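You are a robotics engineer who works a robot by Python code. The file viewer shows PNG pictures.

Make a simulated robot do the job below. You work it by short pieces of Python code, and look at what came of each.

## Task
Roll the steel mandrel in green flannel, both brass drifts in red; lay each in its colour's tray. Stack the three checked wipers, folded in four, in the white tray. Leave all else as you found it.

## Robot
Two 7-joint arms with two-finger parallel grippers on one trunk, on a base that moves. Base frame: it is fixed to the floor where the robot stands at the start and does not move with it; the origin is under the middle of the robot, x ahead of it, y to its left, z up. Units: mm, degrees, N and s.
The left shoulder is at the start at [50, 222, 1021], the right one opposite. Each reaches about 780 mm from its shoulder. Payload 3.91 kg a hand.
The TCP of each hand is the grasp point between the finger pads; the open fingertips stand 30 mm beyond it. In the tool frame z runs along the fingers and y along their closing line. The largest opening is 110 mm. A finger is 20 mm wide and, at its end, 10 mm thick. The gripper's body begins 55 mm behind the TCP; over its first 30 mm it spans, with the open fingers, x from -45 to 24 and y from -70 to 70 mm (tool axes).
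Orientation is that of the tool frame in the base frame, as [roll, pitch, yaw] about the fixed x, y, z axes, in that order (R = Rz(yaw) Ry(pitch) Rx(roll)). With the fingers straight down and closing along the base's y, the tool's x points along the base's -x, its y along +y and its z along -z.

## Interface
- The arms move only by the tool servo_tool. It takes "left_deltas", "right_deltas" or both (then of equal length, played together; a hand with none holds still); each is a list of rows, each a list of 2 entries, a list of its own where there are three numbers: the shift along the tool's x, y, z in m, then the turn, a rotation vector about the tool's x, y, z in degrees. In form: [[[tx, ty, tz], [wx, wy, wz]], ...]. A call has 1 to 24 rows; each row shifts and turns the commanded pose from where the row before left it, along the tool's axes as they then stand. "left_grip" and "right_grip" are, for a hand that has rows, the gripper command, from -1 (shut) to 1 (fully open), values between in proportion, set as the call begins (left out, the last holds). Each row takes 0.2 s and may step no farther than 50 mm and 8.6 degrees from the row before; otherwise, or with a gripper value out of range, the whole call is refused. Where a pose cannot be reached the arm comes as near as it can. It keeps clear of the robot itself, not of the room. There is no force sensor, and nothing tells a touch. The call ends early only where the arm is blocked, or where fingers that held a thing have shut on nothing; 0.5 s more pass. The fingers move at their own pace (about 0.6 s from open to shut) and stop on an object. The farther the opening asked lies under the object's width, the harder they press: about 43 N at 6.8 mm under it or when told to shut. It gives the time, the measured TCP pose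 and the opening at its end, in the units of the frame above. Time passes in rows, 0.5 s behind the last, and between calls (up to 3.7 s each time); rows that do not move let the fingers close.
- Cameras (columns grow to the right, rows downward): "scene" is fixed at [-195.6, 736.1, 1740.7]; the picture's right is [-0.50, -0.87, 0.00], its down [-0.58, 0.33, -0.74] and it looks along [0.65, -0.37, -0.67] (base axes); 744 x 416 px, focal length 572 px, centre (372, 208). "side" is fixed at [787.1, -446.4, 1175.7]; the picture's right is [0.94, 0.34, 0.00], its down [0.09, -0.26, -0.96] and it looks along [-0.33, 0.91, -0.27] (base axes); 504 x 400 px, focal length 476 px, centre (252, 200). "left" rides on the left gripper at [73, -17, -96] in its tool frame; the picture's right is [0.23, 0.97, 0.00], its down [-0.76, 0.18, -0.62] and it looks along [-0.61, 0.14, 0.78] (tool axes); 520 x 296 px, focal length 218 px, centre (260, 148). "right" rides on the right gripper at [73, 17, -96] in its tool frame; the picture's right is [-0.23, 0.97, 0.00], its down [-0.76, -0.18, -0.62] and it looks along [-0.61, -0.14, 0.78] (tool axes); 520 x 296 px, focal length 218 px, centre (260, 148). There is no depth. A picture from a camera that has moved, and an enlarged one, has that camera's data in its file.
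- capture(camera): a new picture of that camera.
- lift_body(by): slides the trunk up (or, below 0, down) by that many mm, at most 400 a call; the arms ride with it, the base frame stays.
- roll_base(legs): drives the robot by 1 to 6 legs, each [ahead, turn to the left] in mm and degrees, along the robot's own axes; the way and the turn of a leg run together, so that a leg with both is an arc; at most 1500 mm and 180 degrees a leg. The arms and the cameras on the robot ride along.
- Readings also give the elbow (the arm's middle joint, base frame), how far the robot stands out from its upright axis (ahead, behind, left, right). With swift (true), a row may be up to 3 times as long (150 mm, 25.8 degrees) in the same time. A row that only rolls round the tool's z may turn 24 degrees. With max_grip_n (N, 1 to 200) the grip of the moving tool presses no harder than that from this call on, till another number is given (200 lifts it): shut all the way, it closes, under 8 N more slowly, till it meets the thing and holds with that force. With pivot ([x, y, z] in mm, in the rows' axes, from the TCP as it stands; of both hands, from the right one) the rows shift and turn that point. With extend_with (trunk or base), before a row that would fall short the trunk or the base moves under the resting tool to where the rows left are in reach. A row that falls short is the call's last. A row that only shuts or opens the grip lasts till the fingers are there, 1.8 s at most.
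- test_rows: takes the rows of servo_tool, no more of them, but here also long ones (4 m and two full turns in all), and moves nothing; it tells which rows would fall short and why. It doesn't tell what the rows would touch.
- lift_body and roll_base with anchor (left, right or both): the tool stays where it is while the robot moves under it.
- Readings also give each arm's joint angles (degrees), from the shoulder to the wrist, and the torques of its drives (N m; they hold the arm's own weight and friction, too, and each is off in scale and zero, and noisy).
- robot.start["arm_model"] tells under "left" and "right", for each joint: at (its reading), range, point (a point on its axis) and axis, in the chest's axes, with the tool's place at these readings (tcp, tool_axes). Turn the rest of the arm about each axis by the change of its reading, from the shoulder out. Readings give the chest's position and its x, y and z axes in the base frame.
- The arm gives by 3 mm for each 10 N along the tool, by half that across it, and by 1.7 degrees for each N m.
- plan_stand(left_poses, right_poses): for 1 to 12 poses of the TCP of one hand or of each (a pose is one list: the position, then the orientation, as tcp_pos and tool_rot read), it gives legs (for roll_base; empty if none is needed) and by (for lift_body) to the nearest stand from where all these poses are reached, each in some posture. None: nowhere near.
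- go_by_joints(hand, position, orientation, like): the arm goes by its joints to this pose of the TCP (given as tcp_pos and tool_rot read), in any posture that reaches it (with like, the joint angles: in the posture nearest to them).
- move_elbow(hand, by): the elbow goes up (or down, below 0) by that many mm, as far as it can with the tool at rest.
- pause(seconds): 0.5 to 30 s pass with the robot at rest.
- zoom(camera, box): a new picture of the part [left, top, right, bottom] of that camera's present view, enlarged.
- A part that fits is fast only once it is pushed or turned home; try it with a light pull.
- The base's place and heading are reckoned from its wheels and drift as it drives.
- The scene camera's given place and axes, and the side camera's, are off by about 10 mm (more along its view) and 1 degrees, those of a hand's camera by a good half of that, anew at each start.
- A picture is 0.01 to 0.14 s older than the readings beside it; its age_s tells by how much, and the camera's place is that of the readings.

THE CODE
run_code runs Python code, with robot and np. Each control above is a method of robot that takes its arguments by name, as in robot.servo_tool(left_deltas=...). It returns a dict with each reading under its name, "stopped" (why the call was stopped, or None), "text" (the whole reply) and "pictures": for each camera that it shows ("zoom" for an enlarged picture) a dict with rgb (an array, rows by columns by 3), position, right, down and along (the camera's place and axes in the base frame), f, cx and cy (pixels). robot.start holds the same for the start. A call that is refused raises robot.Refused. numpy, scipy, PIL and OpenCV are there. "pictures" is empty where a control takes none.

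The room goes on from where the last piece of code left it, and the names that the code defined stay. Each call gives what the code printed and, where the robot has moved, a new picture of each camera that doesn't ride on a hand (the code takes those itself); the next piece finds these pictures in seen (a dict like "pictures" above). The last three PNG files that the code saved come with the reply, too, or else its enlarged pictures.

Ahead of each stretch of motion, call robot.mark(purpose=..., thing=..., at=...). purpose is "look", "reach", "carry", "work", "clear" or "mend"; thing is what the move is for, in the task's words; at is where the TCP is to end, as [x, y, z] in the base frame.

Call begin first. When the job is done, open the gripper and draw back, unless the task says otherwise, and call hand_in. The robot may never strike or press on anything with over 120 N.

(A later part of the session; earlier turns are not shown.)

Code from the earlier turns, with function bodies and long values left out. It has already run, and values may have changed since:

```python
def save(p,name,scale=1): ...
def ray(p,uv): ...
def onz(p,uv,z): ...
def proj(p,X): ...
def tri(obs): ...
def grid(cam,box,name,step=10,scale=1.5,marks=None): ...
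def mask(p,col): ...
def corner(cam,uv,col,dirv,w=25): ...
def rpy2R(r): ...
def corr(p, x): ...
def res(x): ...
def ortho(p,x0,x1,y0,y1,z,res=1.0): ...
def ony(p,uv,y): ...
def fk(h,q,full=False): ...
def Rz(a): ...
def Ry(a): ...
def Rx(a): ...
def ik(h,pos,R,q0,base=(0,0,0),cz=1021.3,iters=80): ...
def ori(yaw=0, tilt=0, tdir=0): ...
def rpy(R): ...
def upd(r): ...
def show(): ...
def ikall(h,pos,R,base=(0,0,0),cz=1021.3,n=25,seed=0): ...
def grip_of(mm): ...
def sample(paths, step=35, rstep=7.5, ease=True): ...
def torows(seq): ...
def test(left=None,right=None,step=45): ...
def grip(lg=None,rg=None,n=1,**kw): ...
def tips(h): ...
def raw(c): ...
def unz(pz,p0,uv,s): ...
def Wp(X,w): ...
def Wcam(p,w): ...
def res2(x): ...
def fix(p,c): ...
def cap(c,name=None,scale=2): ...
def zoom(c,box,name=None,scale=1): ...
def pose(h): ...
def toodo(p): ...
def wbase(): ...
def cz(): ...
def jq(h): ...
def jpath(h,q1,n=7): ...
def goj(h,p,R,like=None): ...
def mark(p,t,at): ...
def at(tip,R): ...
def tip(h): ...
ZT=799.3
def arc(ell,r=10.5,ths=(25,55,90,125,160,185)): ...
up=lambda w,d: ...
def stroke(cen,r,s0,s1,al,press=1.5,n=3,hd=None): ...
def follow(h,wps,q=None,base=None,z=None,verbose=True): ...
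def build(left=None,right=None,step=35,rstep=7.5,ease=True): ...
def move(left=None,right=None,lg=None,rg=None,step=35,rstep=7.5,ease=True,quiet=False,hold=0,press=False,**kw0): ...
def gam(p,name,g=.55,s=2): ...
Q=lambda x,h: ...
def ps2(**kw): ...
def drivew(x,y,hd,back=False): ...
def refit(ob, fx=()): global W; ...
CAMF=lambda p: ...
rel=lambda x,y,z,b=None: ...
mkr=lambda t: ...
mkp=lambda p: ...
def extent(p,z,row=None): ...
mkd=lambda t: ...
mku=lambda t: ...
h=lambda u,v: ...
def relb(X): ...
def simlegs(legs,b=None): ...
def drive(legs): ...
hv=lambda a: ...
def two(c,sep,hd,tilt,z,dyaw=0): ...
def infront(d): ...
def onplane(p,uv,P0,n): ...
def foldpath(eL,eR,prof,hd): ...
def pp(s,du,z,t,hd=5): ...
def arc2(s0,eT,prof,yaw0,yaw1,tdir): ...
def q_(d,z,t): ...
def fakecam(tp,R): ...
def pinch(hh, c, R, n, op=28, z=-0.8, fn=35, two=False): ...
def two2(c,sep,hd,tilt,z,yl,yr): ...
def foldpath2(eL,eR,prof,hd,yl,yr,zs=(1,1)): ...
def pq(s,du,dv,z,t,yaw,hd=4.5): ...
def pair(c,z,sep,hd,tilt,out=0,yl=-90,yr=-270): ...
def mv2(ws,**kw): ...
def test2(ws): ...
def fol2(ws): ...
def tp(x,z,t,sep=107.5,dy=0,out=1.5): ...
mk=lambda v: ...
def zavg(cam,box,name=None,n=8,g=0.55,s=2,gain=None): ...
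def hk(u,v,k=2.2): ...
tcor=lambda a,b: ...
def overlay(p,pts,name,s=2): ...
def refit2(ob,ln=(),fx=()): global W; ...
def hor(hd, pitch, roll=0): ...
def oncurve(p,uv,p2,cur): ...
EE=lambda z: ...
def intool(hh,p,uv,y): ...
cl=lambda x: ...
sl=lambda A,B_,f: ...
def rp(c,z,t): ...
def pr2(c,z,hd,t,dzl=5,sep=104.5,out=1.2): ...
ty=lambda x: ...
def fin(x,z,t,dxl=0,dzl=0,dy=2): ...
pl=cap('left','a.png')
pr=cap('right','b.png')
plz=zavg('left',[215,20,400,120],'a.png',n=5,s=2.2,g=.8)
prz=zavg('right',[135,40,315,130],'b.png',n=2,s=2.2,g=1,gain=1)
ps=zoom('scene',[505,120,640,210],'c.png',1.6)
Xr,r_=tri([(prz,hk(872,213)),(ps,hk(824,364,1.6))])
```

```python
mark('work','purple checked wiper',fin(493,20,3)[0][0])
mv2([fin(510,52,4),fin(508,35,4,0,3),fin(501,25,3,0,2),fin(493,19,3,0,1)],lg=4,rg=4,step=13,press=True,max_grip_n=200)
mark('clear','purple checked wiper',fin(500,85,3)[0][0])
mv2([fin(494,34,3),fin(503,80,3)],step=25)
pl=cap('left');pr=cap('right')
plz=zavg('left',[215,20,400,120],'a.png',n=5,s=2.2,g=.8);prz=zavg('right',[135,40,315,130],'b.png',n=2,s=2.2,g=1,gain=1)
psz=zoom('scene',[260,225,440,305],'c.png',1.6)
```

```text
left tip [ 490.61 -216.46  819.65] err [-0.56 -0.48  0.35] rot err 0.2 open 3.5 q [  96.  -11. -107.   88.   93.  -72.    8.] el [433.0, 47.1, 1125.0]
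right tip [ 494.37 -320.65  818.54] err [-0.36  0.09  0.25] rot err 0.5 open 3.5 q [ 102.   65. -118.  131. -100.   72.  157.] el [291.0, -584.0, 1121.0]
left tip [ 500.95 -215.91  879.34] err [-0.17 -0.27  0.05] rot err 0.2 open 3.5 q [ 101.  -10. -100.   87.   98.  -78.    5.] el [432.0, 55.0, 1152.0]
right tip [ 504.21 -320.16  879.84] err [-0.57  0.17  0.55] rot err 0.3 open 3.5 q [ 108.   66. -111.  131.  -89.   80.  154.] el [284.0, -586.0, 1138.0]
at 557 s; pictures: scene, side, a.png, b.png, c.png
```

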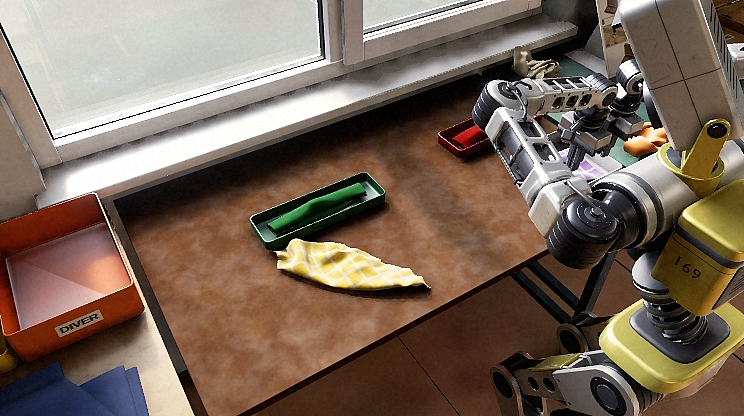

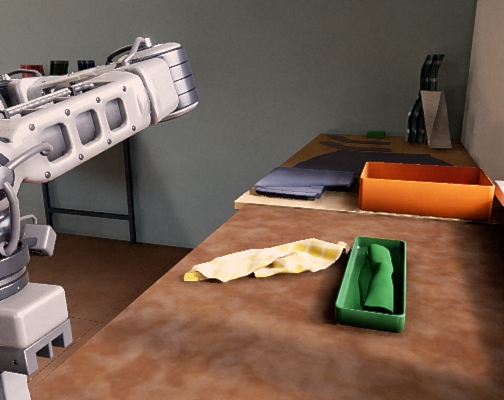

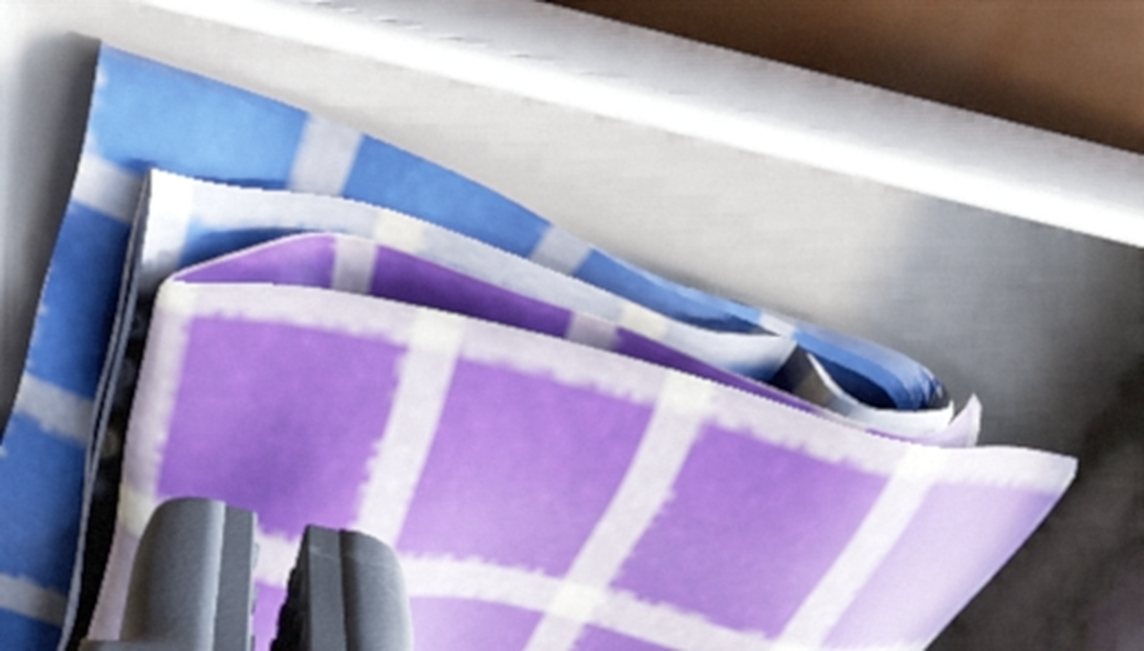

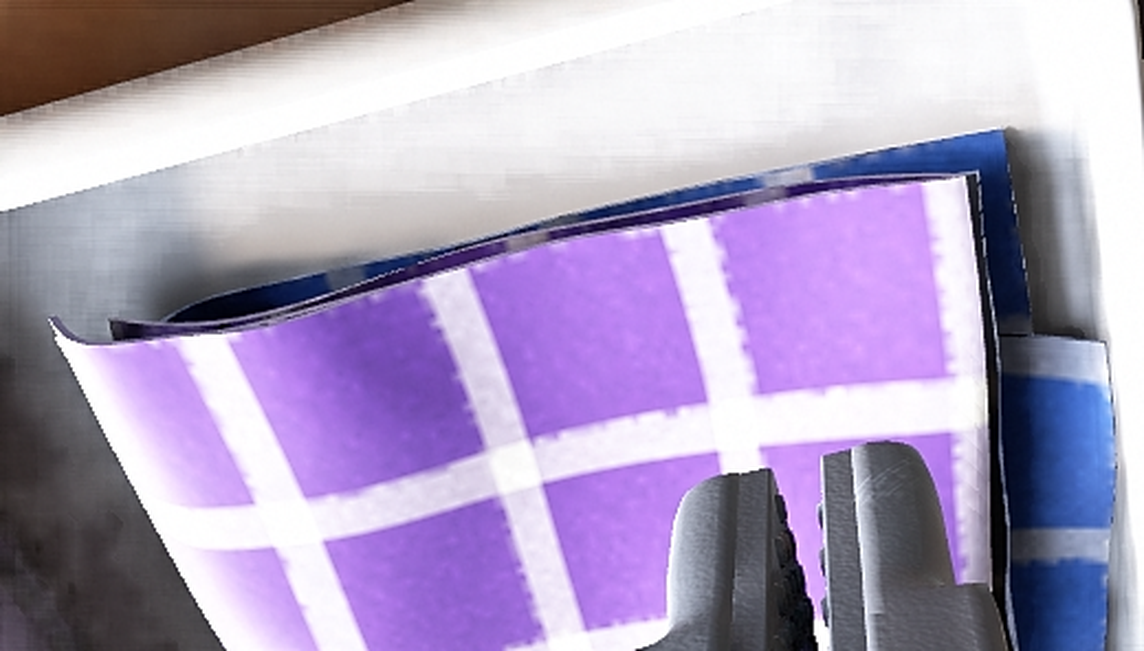

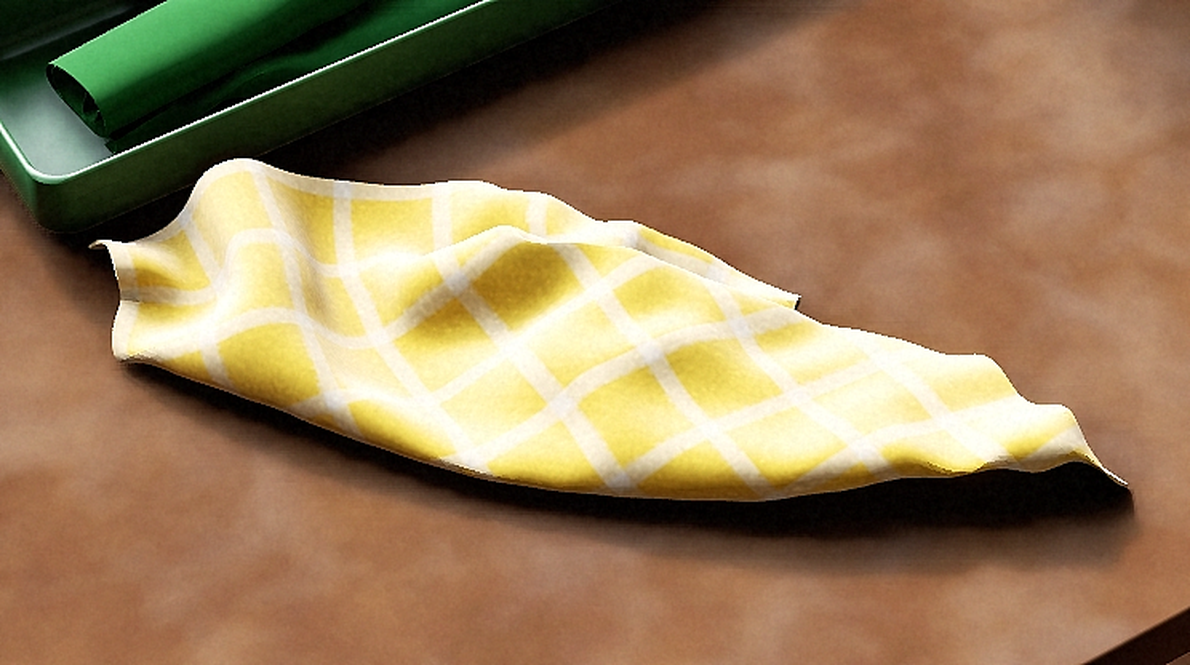

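```python
psz2=zavg('scene',[375,250,445,305],'a.png',n=4,s=1.6,g=1.6,gain=1)
pdz2=zavg('side',[175,232,275,292],'b.png',n=4,s=2.2,g=1.8,gain=1)
pdz3=zavg('side',[175,215,360,300],'c.png',n=4,s=2.2,g=1.8,gain=1)
print(onz(psz,hk(1130,487,1.6),802),onz(psz,hk(800,297,1.6),808),onz(psz,hk(92,245,1.6),815))
```

```text
[410.48 246.97 802.  ] [527.96 299.45 808.  ] [660.54 495.49 815.  ]
at 557 s; pictures: a.png, b.png, c.png
```

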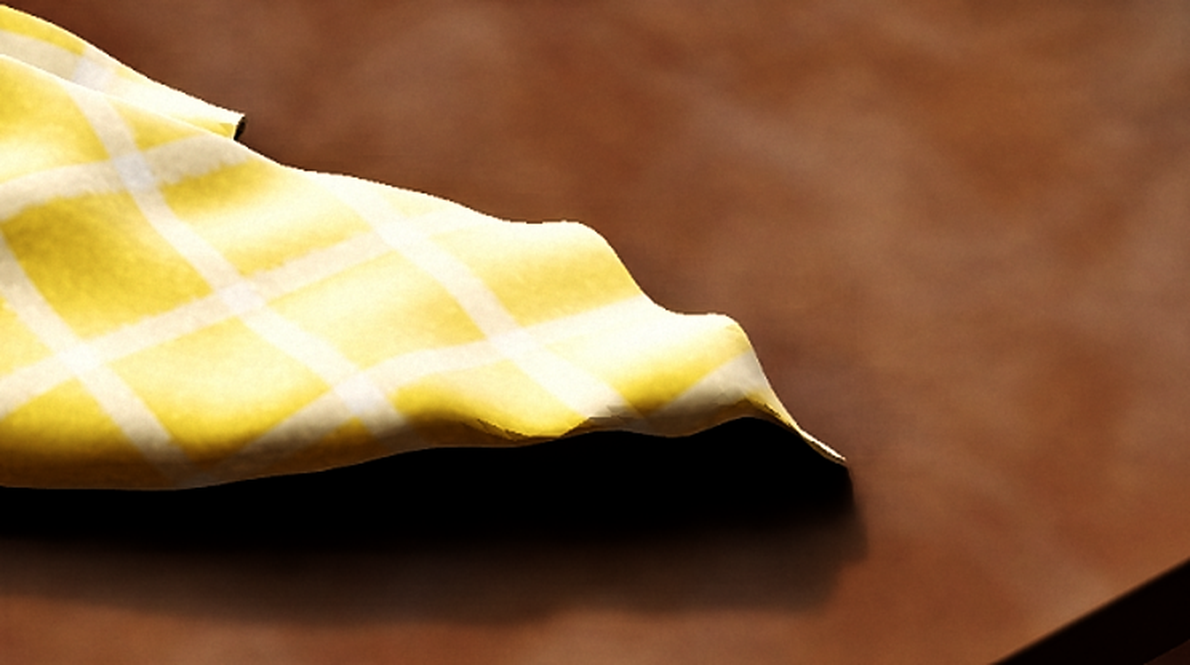

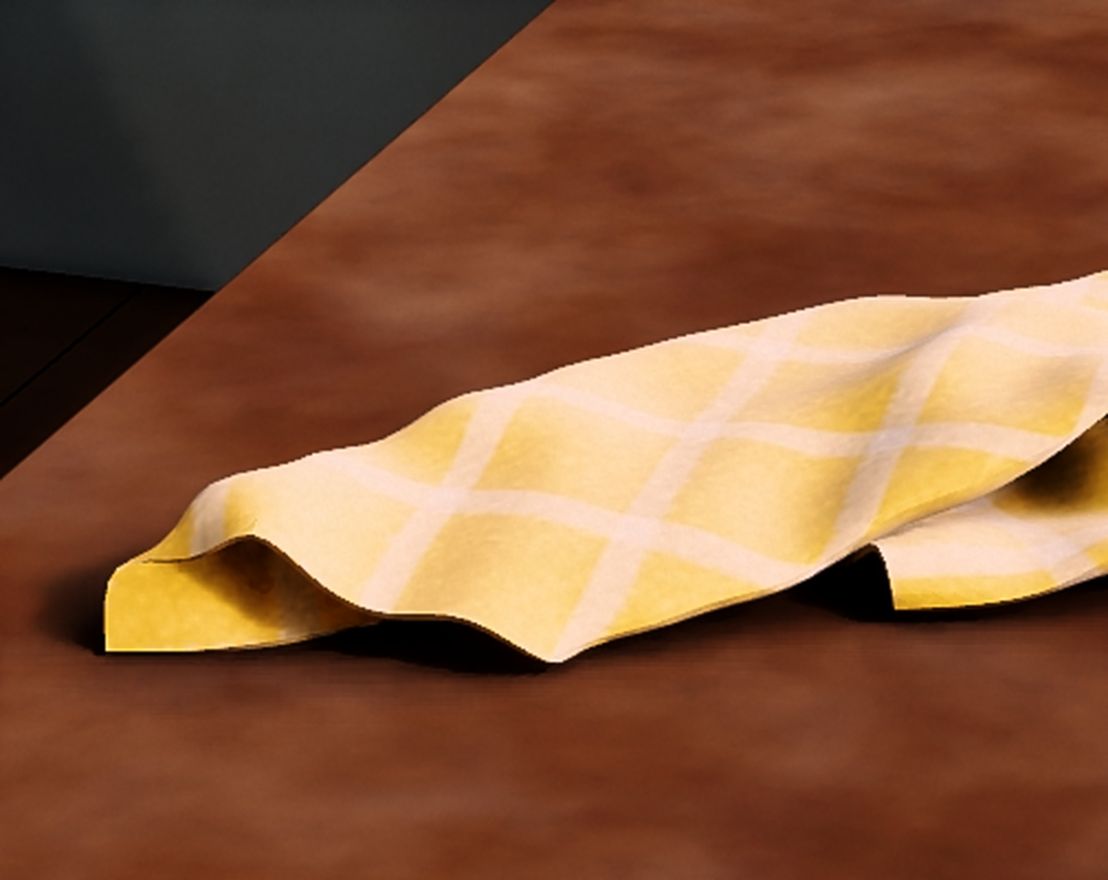

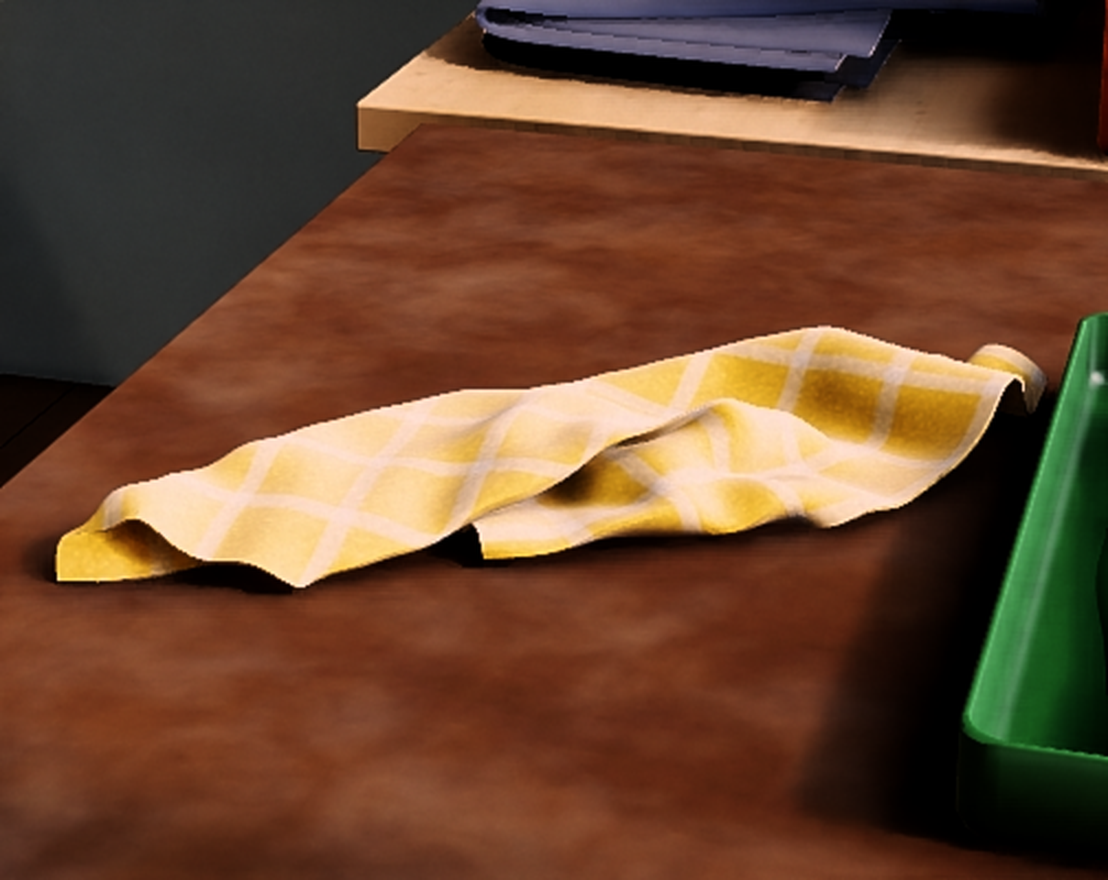

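```python
def epi(p,uv,p2,zs): return [(z,(proj(p2,onz(p,uv,z))*1.6).round(0).tolist(),onz(p,uv,z).round(0).tolist()) for z in zs]
for nm,uv,zs in (('Y',(105,652),(800,802,804)),('walltop',(108,572),(810,813,816)),('w2',(150,560),(812,815,818)),('hood',(250,535),(816,819,822,825)),('s1',(375,613),(804,807,810,813)),('b',(455,618),(804,807,810)),('low',(552,661),(800,802)),('e1',(300,643),(800,802))):
    print(nm,epi(pdz2,hk(*uv),psz2,zs))
```

```text
Y [(800, [847.0, 464.0], [412.0, 246.0, 800.0]), (802, [859.0, 441.0], [414.0, 243.0, 802.0]), (804, [871.0, 417.0], [416.0, 239.0, 804.0])]
walltop [(810, [822.0, 459.0], [408.0, 254.0, 810.0]), (813, [841.0, 422.0], [411.0, 249.0, 813.0]), (816, [860.0, 386.0], [415.0, 243.0, 816.0])]
w2 [(812, [790.0, 432.0], [415.0, 257.0, 812.0]), (815, [809.0, 396.0], [418.0, 251.0, 815.0]), (818, [828.0, 359.0], [421.0, 245.0, 818.0])]
hood [(816, [712.0, 372.0], [430.0, 263.0, 816.0]), (819, [733.0, 336.0], [433.0, 257.0, 819.0]), (822, [753.0, 300.0], [436.0, 251.0, 822.0]), (825, [773.0, 264.0], [439.0, 245.0, 825.0])]
s1 [(804, [630.0, 345.0], [450.0, 266.0, 804.0]), (807, [650.0, 311.0], [453.0, 261.0, 807.0]), (810, [670.0, 277.0], [456.0, 255.0, 810.0]), (813, [690.0, 243.0], [459.0, 249.0, 813.0])]
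b [(804, [578.0, 302.0], [463.0, 269.0, 804.0]), (807, [598.0, 268.0], [466.0, 263.0, 807.0]), (810, [618.0, 235.0], [469.0, 257.0, 810.0])]
low [(800, [532.0, 247.0], [481.0, 267.0, 800.0]), (802, [545.0, 225.0], [483.0, 263.0, 802.0])]
e1 [(800, [693.0, 385.0], [440.0, 260.0, 800.0]), (802, [705.0, 362.0], [442.0, 256.0, 802.0])]
at 557 s; pictures: none, as the robot has not moved
```

```python
psz3=zavg('scene',[262,228,330,282],'a.png',n=4,s=1.6,g=1.3,gain=1)
pdz4=zavg('side',[285,225,365,285],'b.png',n=4,s=2.2,g=1.6,gain=1)
pdz5=zavg('side',[235,230,325,290],'c.png',n=4,s=2.2,g=1.8,gain=1)
```

```text
at 557 s; pictures: a.png, b.png, c.png
```

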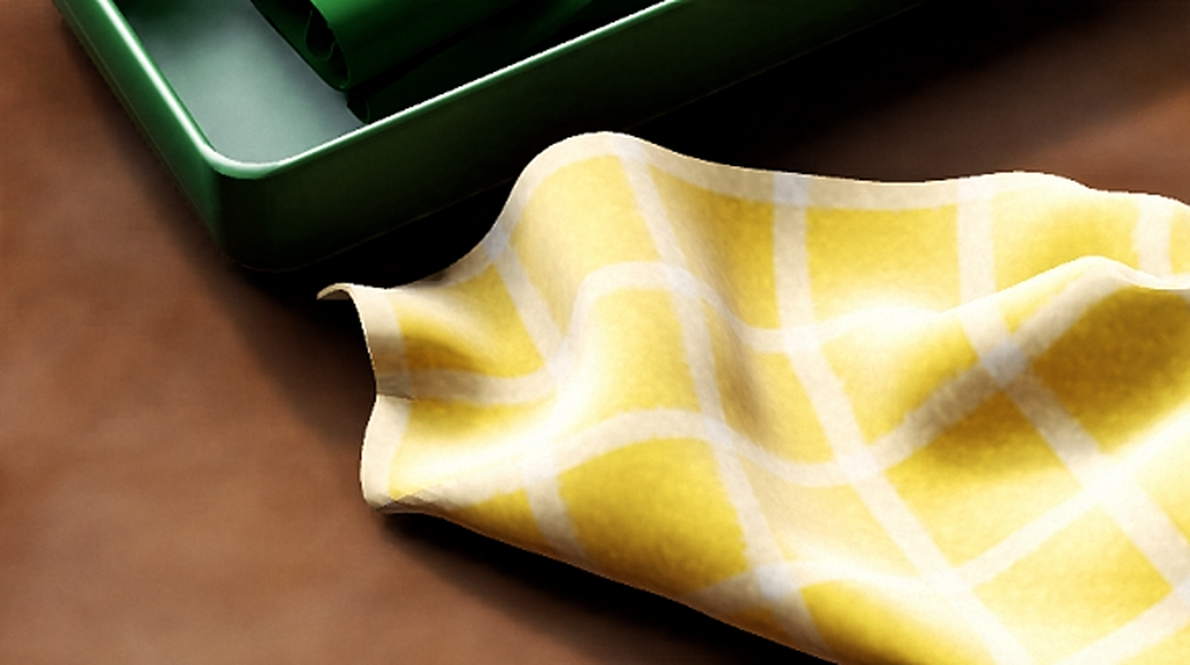

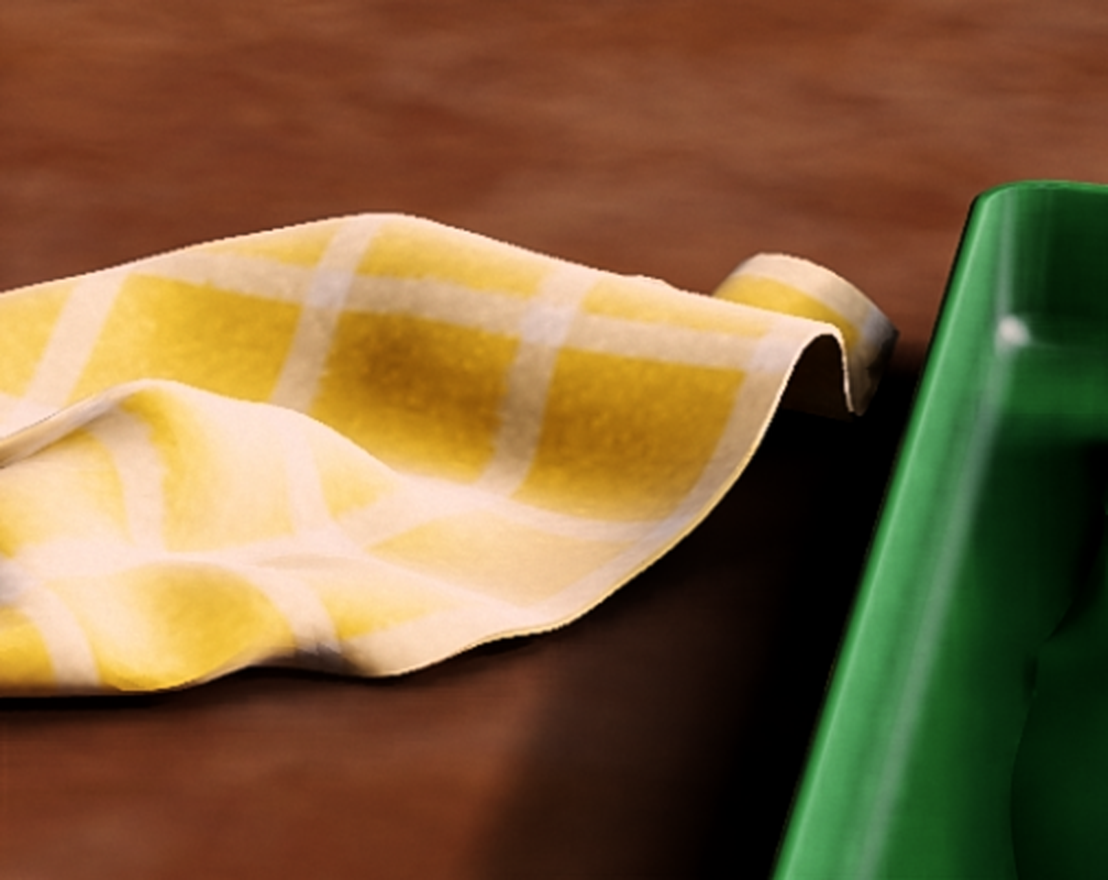

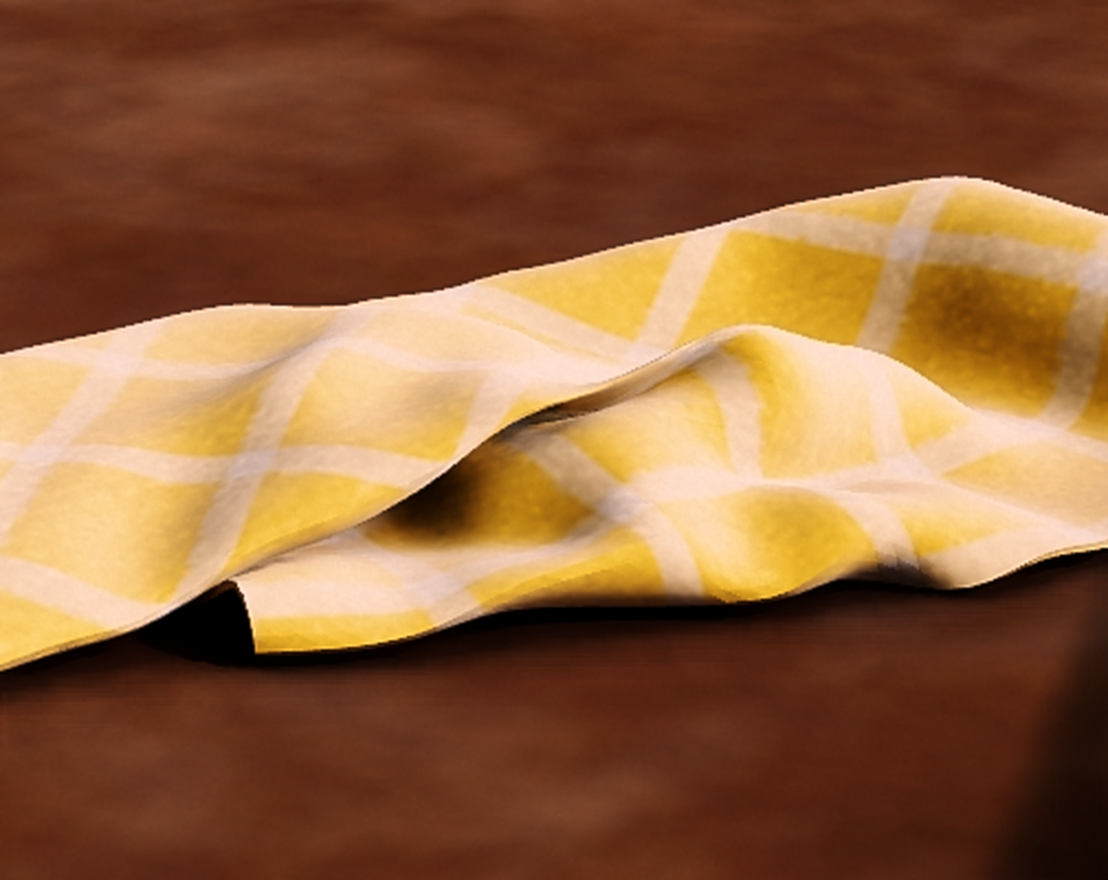

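```python
for nm,uv,zs in (('T',(897,333),(800,804,808,812)),('arch',(770,255),(812,816,820,824)),('Wa1',(857,413),(800,803,806)),('left',(718,295),(808,812,816))):
    print(nm,epi(pdz4,hk(*uv),psz3,zs))
print('valley',[onz(psz3,hk(378,395,1.6),z).round(0) for z in (802,808)],'fold',[onz(psz3,hk(365,495,1.6),z).round(0) for z in (810,820)],'tray',onz(psz3,hk(255,178,1.6),829))
def tl2(yaw,t1,d1,t2,d2): return Rz(d2)@Ry(-t2)@Rz(-d2)@ori(yaw,t1,d1)
RT=tl2(160,2,250,9,-20)
WL=[at([520,-150,930],ori(-75,5,0)),at([540,100,940],ori(0,5,0)),at([590,330,920],ori(85,8,10)),at([640,485,880],RT)]
follow('left',WL+[at([648,492,800],RT)]);test(left=WL+[at([648,492,800],RT)])
```

```text
T [(800, [249.0, 358.0], [666.0, 510.0, 800.0]), (804, [296.0, 317.0], [667.0, 499.0, 804.0]), (808, [343.0, 276.0], [669.0, 489.0, 808.0]), (812, [391.0, 236.0], [670.0, 479.0, 812.0])]
arch [(812, [306.0, 372.0], [647.0, 505.0, 812.0]), (816, [355.0, 329.0], [648.0, 494.0, 816.0]), (820, [404.0, 286.0], [650.0, 484.0, 820.0]), (824, [453.0, 243.0], [652.0, 473.0, 824.0])]
Wa1 [(800, [426.0, 290.0], [665.0, 475.0, 800.0]), (803, [460.0, 261.0], [666.0, 468.0, 803.0]), (806, [493.0, 231.0], [667.0, 460.0, 806.0])]
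left [(808, [370.0, 390.0], [641.0, 496.0, 808.0]), (812, [417.0, 348.0], [642.0, 485.0, 812.0]), (816, [465.0, 305.0], [644.0, 475.0, 816.0])]
valley [array([644., 493., 802.]), array([639., 495., 808.])] fold [array([617., 507., 810.]), array([608., 509., 820.])] tray [679.65 498.83 829.  ]
   [ 517. -150.  960.] [108.   3. -98.  97. 102. -81.  15.] 0.3 [ 478.  135. 1190.]
   [537. 100. 970.] [ 115.   49. -108.  119.  100.  -82.   64.] 0.0 [ 376.  349. 1184.]
   [586. 329. 950.] [ 115.   72. -114.   97.   93.  -82.  106.] 0.0 [ 284.  410. 1140.]
   [636. 488. 910.] [ 100.   59. -114.   42.  112.  -78.  137.] 0.2 [ 350.  381. 1123.]
   [644. 495. 830.] [  85.   52. -111.   28.  119.  -72.  129.] 0.1 [ 380.  359. 1078.]
every row is in reach
at 557 s; pictures: scene, side
```

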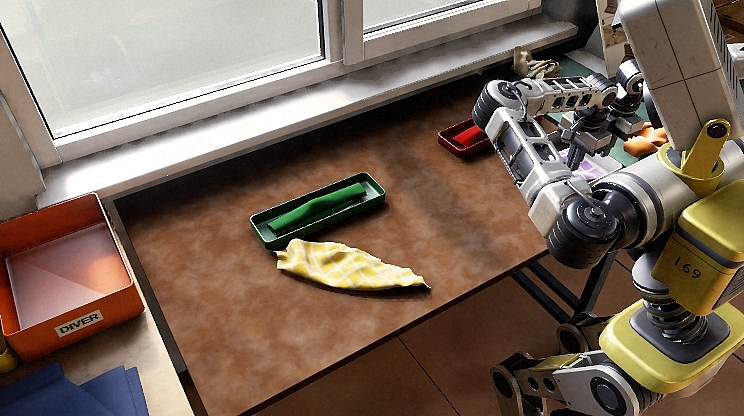

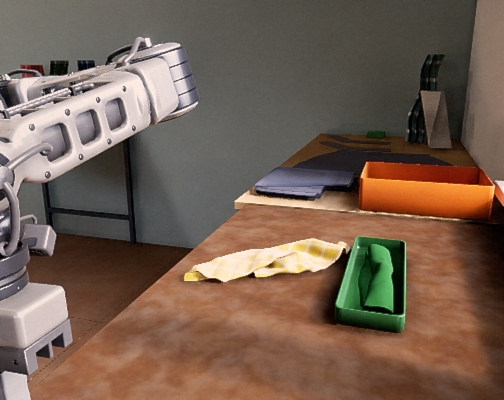

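```python
RT=tl2(178,2,268,9,-2)
WL=[at([515,-150,915],ori(-62,4,0)),at([540,70,935],ori(20,5,0)),at([590,310,920],ori(105,8,5)),at([646,482,862],RT)]
follow('left',WL+[at([653,486,800],RT)])
mark('reach','yellow checked wiper',[648,486,830])
move(left=WL,lg=28,step=40,rstep=8.5,hold=1)
pl=cap('left','a.png');plz=zavg('left',[190,40,350,160],'b.png',n=4,s=2.2,g=1,gain=1.1)
```

```text
[ 513. -150.  945.] [ 107.    3. -100.   98.  101.  -79.   29.] 0.2 [ 480.  134. 1184.]
   [537.  70. 965.] [ 115.   43. -109.  118.  101.  -79.   89.] 0.0 [ 395.  327. 1194.]
   [586. 310. 950.] [ 117.   71. -116.   99.   94.  -81.  130.] 0.0 [ 289.  407. 1145.]
   [641. 483. 892.] [ 100.   60. -117.   46.  112.  -73.  158.] 0.2 [ 347.  383. 1121.]
   [648. 487. 830.] [  89.   55. -115.   37.  117.  -67.  153.] 0.0 [ 369.  368. 1089.]
left tip [645.11 481.73 860.19] err [-0.89 -0.23 -1.81] rot err 0.2 open 28.6 q [ 100.   60. -117.   46.  112.  -72.  158.] el [308.0, 371.0, 1122.0]
at 565 s; pictures: scene, side, a.png, b.png
```

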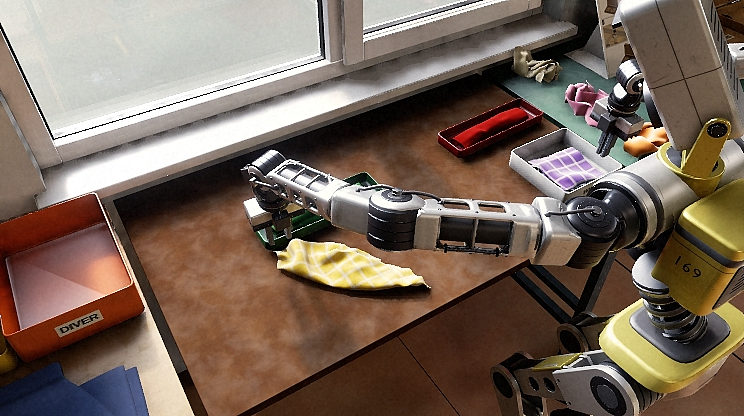

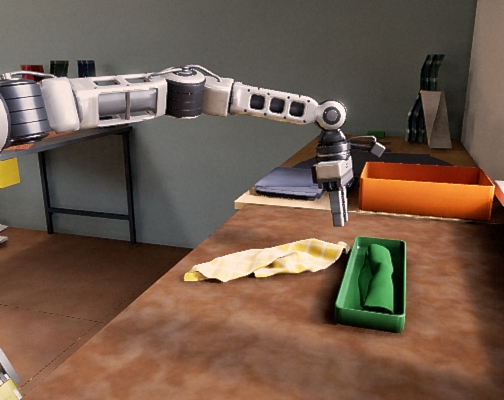

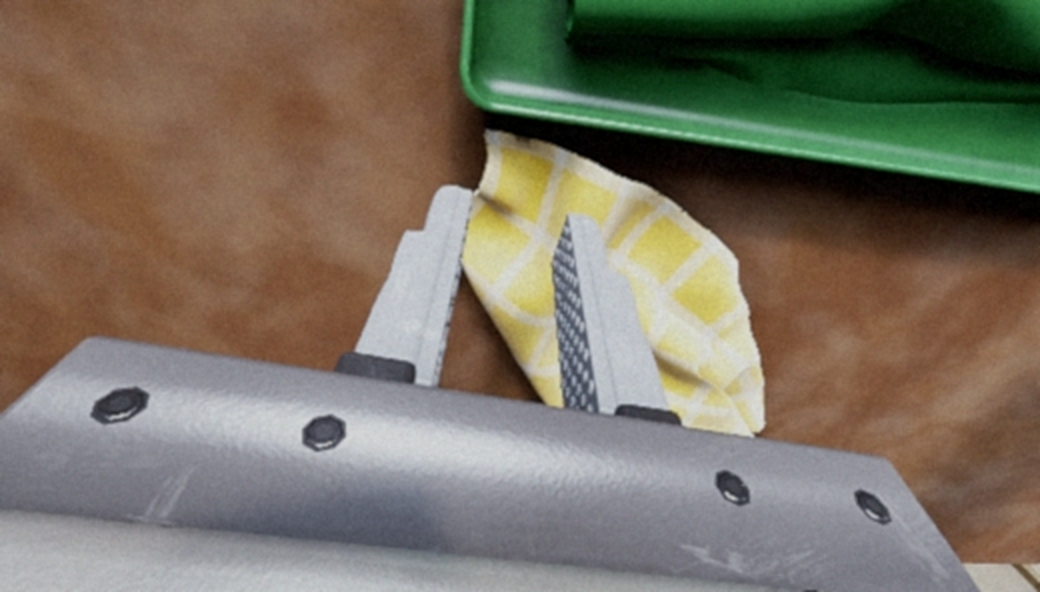

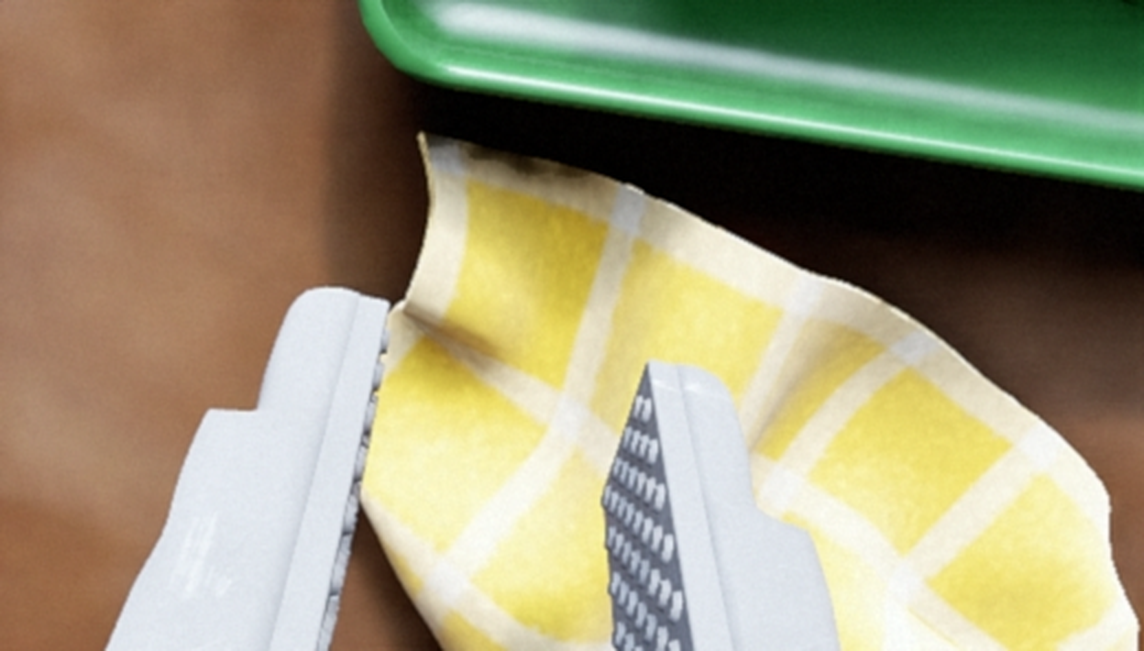

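```python
pl=cap('left','a.png',2.2)
psc=zavg('scene',[130,100,400,300],'b.png',n=4,g=0.8,s=1.4)
psd=zavg('side',[60,150,330,330],'c.png',n=4,g=0.8,s=1.4)
print(tip('left'),tips('left'))
for nm,uv,z in (('T',(420,132),806),('valley',(405,303),806),('s1',(630,187),806)):
    print(nm,onz(pl,hk(*uv),z))
print(proj(psc,[668,495,806])*1.4,proj(psd,[668,495,806])*1.4)
```

```text
[645.11 481.73 860.19] {'l+1+1': array([654.44, 467.14, 862.27]), 'l+1-1': array([655.53, 495.7 , 861.24]), 'l-1+1': array([634.7 , 467.77, 859.14]), 'l-1-1': array([635.78, 496.33, 858.11])}
T [661.65 534.91 806.  ]
valley [591.83 538.85 806.  ]
s1 [655.93 456.22 806.  ]
[545.09 443.16] [757.24 298.61]
at 565 s; pictures: a.png, b.png, c.png
```

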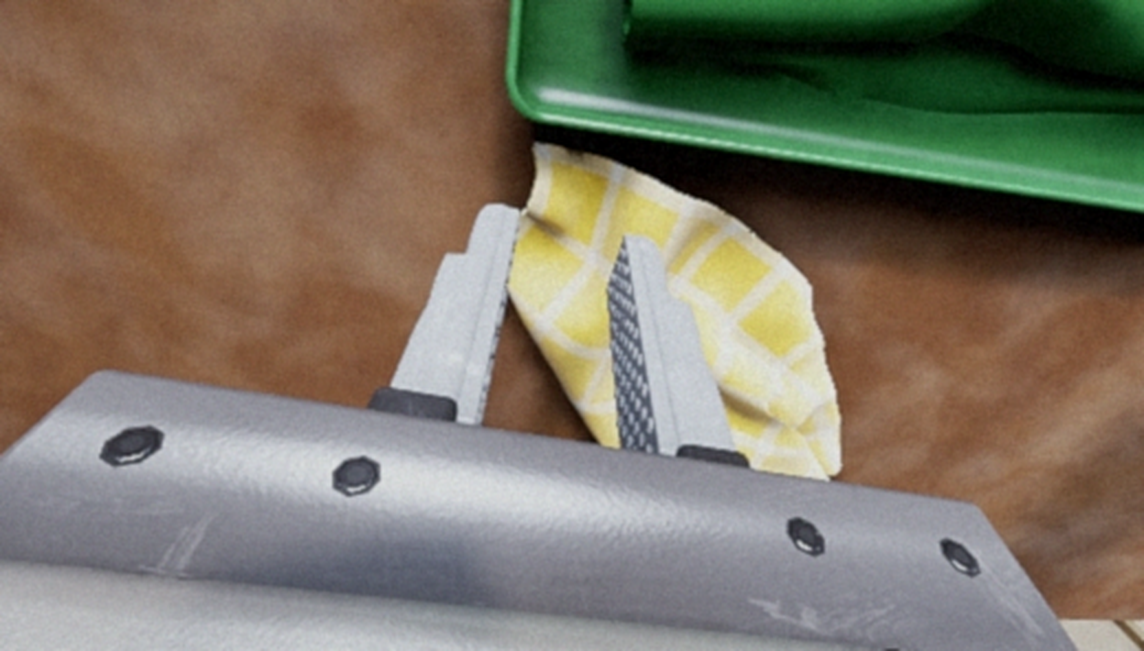

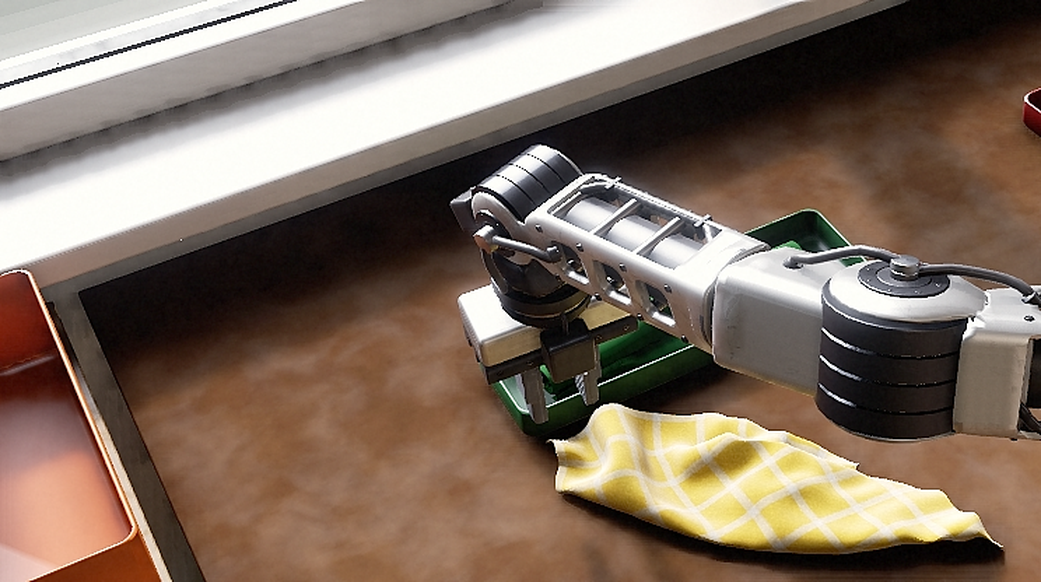

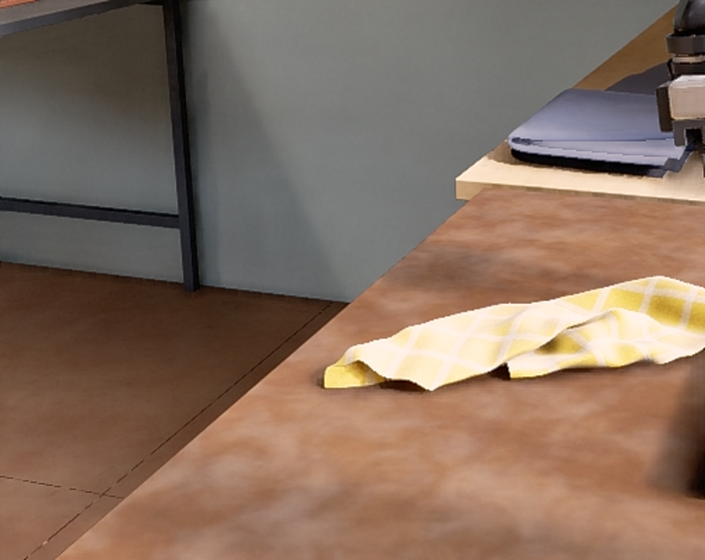

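```python
save(plz,'a.png',2.2)
for nm,uv,z in (('T',(420,132),806),('valley',(405,303),806),('s1',(630,187),808)):
    print(nm,onz(plz,hk(*uv),z))
for nm,uv,z in (('T',(533,143),806),('valley',(527,210),806),('s1',(620,166),808),('bend',(508,285),808)):
    print(nm,onz(pl,hk(*uv),z))
ps=zavg('scene',[255,192,315,237],'b.png',n=6,g=0.8,s=1.4)
pd=zavg('side',[290,230,370,294],'c.png',n=6,g=0.8,s=1.4)
for X in ([668,495,806],[653,490,819],[641,495,806]): print(proj(ps,X)*1.4,proj(pd,X)*1.4)
```

```text
T [665.59 495.42 806.  ]
valley [639.94 493.97 806.  ]
s1 [663.82 463.38 808.  ]
T [665.13 495.13 806.  ]
valley [640.31 493.76 806.  ]
s1 [663.22 462.29 808.  ]
bend [608.13 497.07 808.  ]
[369.76 779.16] [525.74 149.99]
[422.34 772.5 ] [461.91  98.54]
[431.53 880.67] [412.69 136.29]
at 565 s; pictures: a.png, b.png, c.png
```

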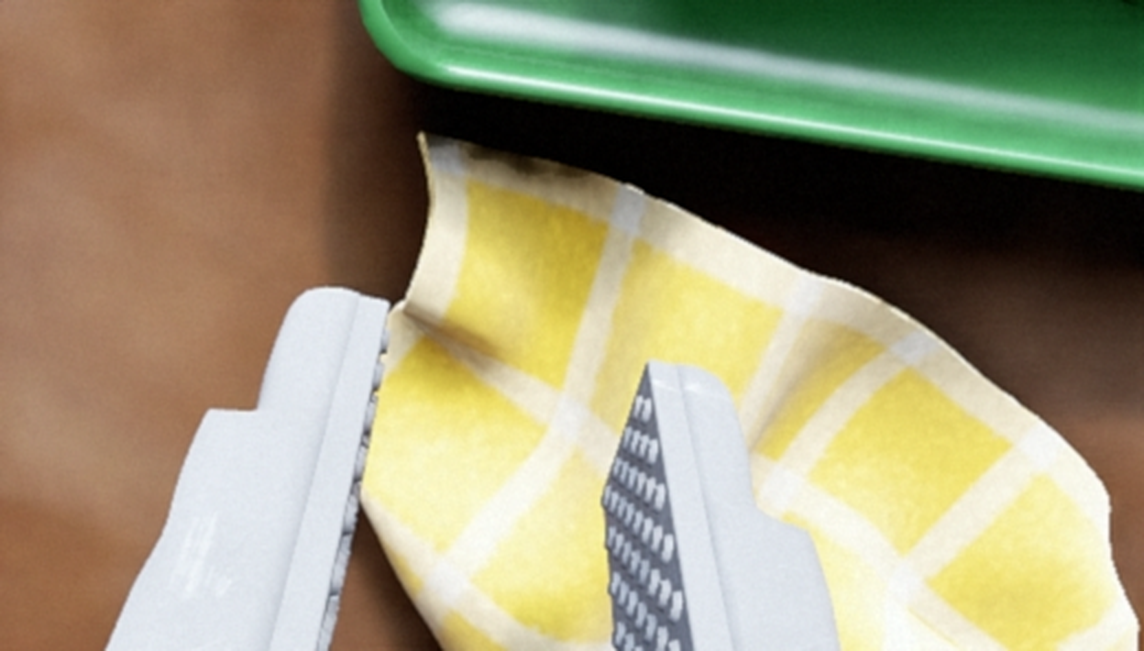

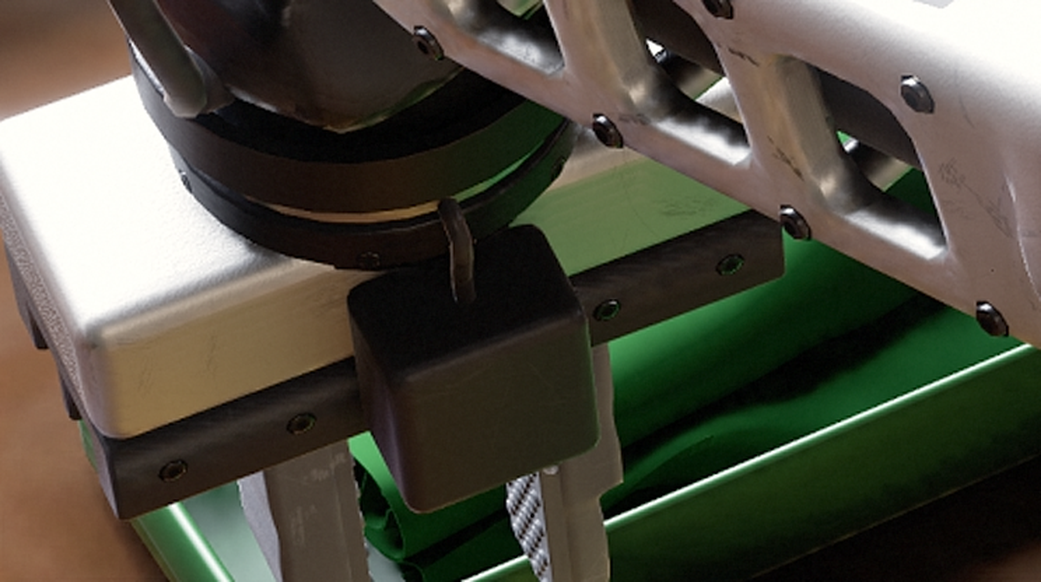

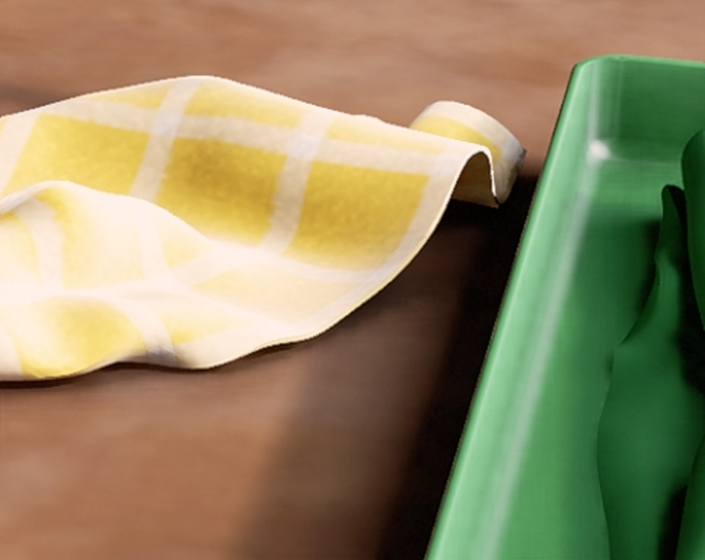

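```python
c=np.array([653.5,486.3,ZT]);n=hv(268)
mark('reach','yellow checked wiper',c)
move(left=[at(c+[0,0,24],RT),at(c+[0,0,8],RT),at(c+[0,0,-0.5],RT)],step=20,press=True)
pl=zavg('left',[200,40,360,131],'a.png',n=2,g=0.8,s=2.2)
pd=zavg('side',[290,230,370,294],'c.png',n=3,g=0.8,s=1.4)
print(tips('left'))
```

```text
left tip [653.16 486.5  802.31] err [-0.45  0.25  3.49] rot err 0.3 open 28.6 q [  90.   54. -118.   36.  120.  -67.  152.] el [332.0, 355.0, 1091.0]
{'l+1+1': array([662.48, 471.91, 804.42]), 'l+1-1': array([663.57, 500.47, 803.39]), 'l-1+1': array([642.75, 472.54, 801.22]), 'l-1-1': array([643.84, 501.1 , 800.19])}
at 566 s; pictures: scene, side, a.png, c.png
```

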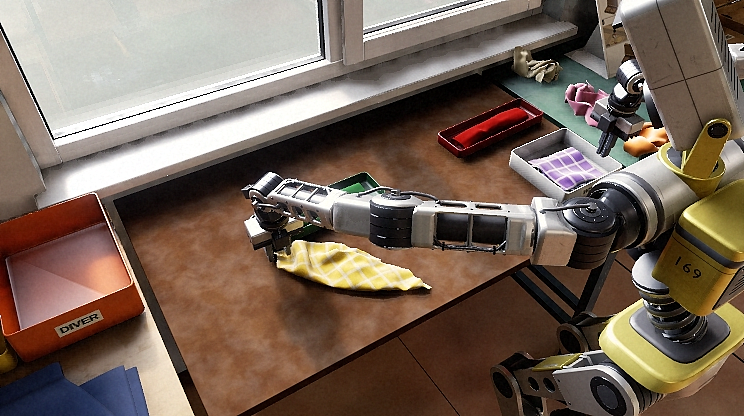

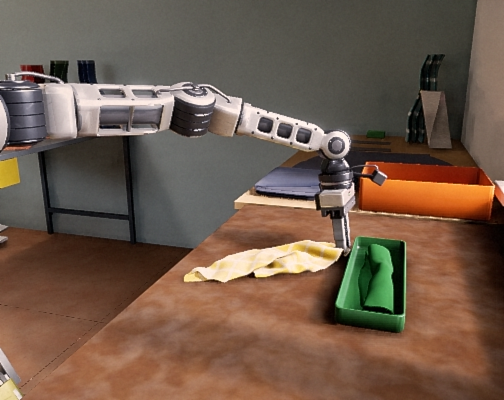

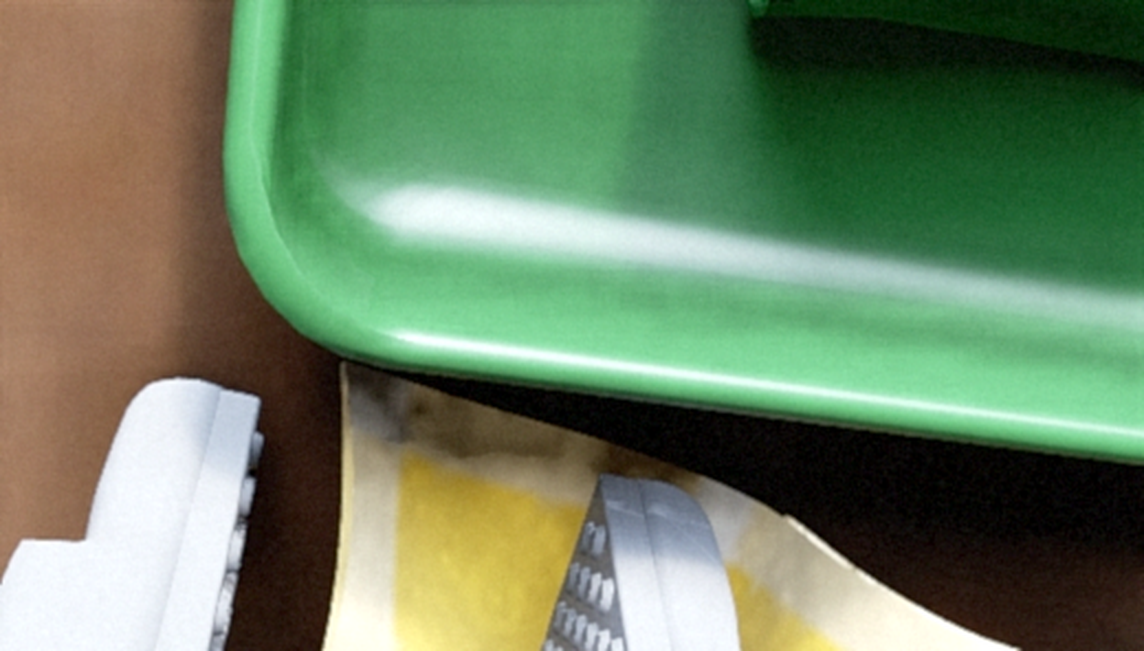

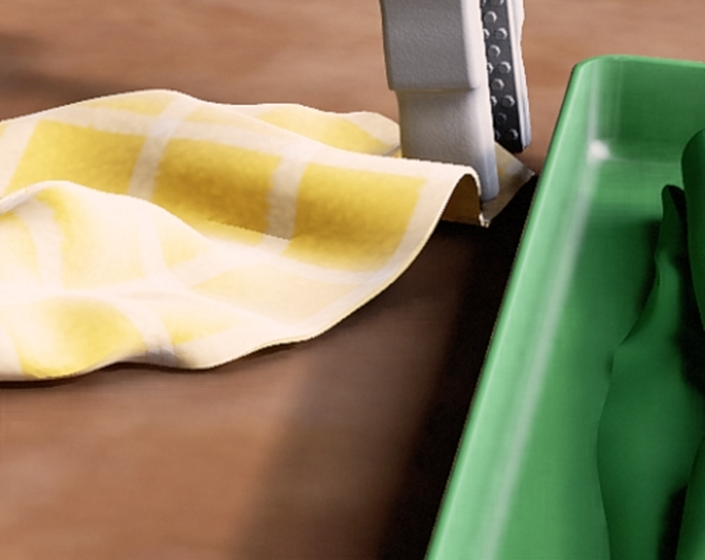

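```python
move(left=[at(c+n*4+[0,0,0.3],RT)],lg=0,press=True,ease=False,hold=3,max_grip_n=35)
pl=zavg('left',[200,60,360,151],'a.png',n=2,g=0.8,s=2.2)
pd=zavg('side',[290,230,370,294],'c.png',n=3,g=0.8,s=1.4)
print(tips('left'))
```

```text
left tip [654.31 482.08 802.69] err [ 0.95 -0.21  3.09] rot err 0.0 open 2.0 q [  90.   55. -118.   38.  119.  -66.  153.] el [330.0, 356.0, 1093.0]
{'l+1+1': array([664.14, 480.73, 804.29]), 'l+1-1': array([664.22, 482.73, 804.22]), 'l-1+1': array([644.39, 481.44, 801.16]), 'l-1-1': array([644.48, 483.44, 801.09])}
at 567 s; pictures: scene, side, a.png, c.png
```

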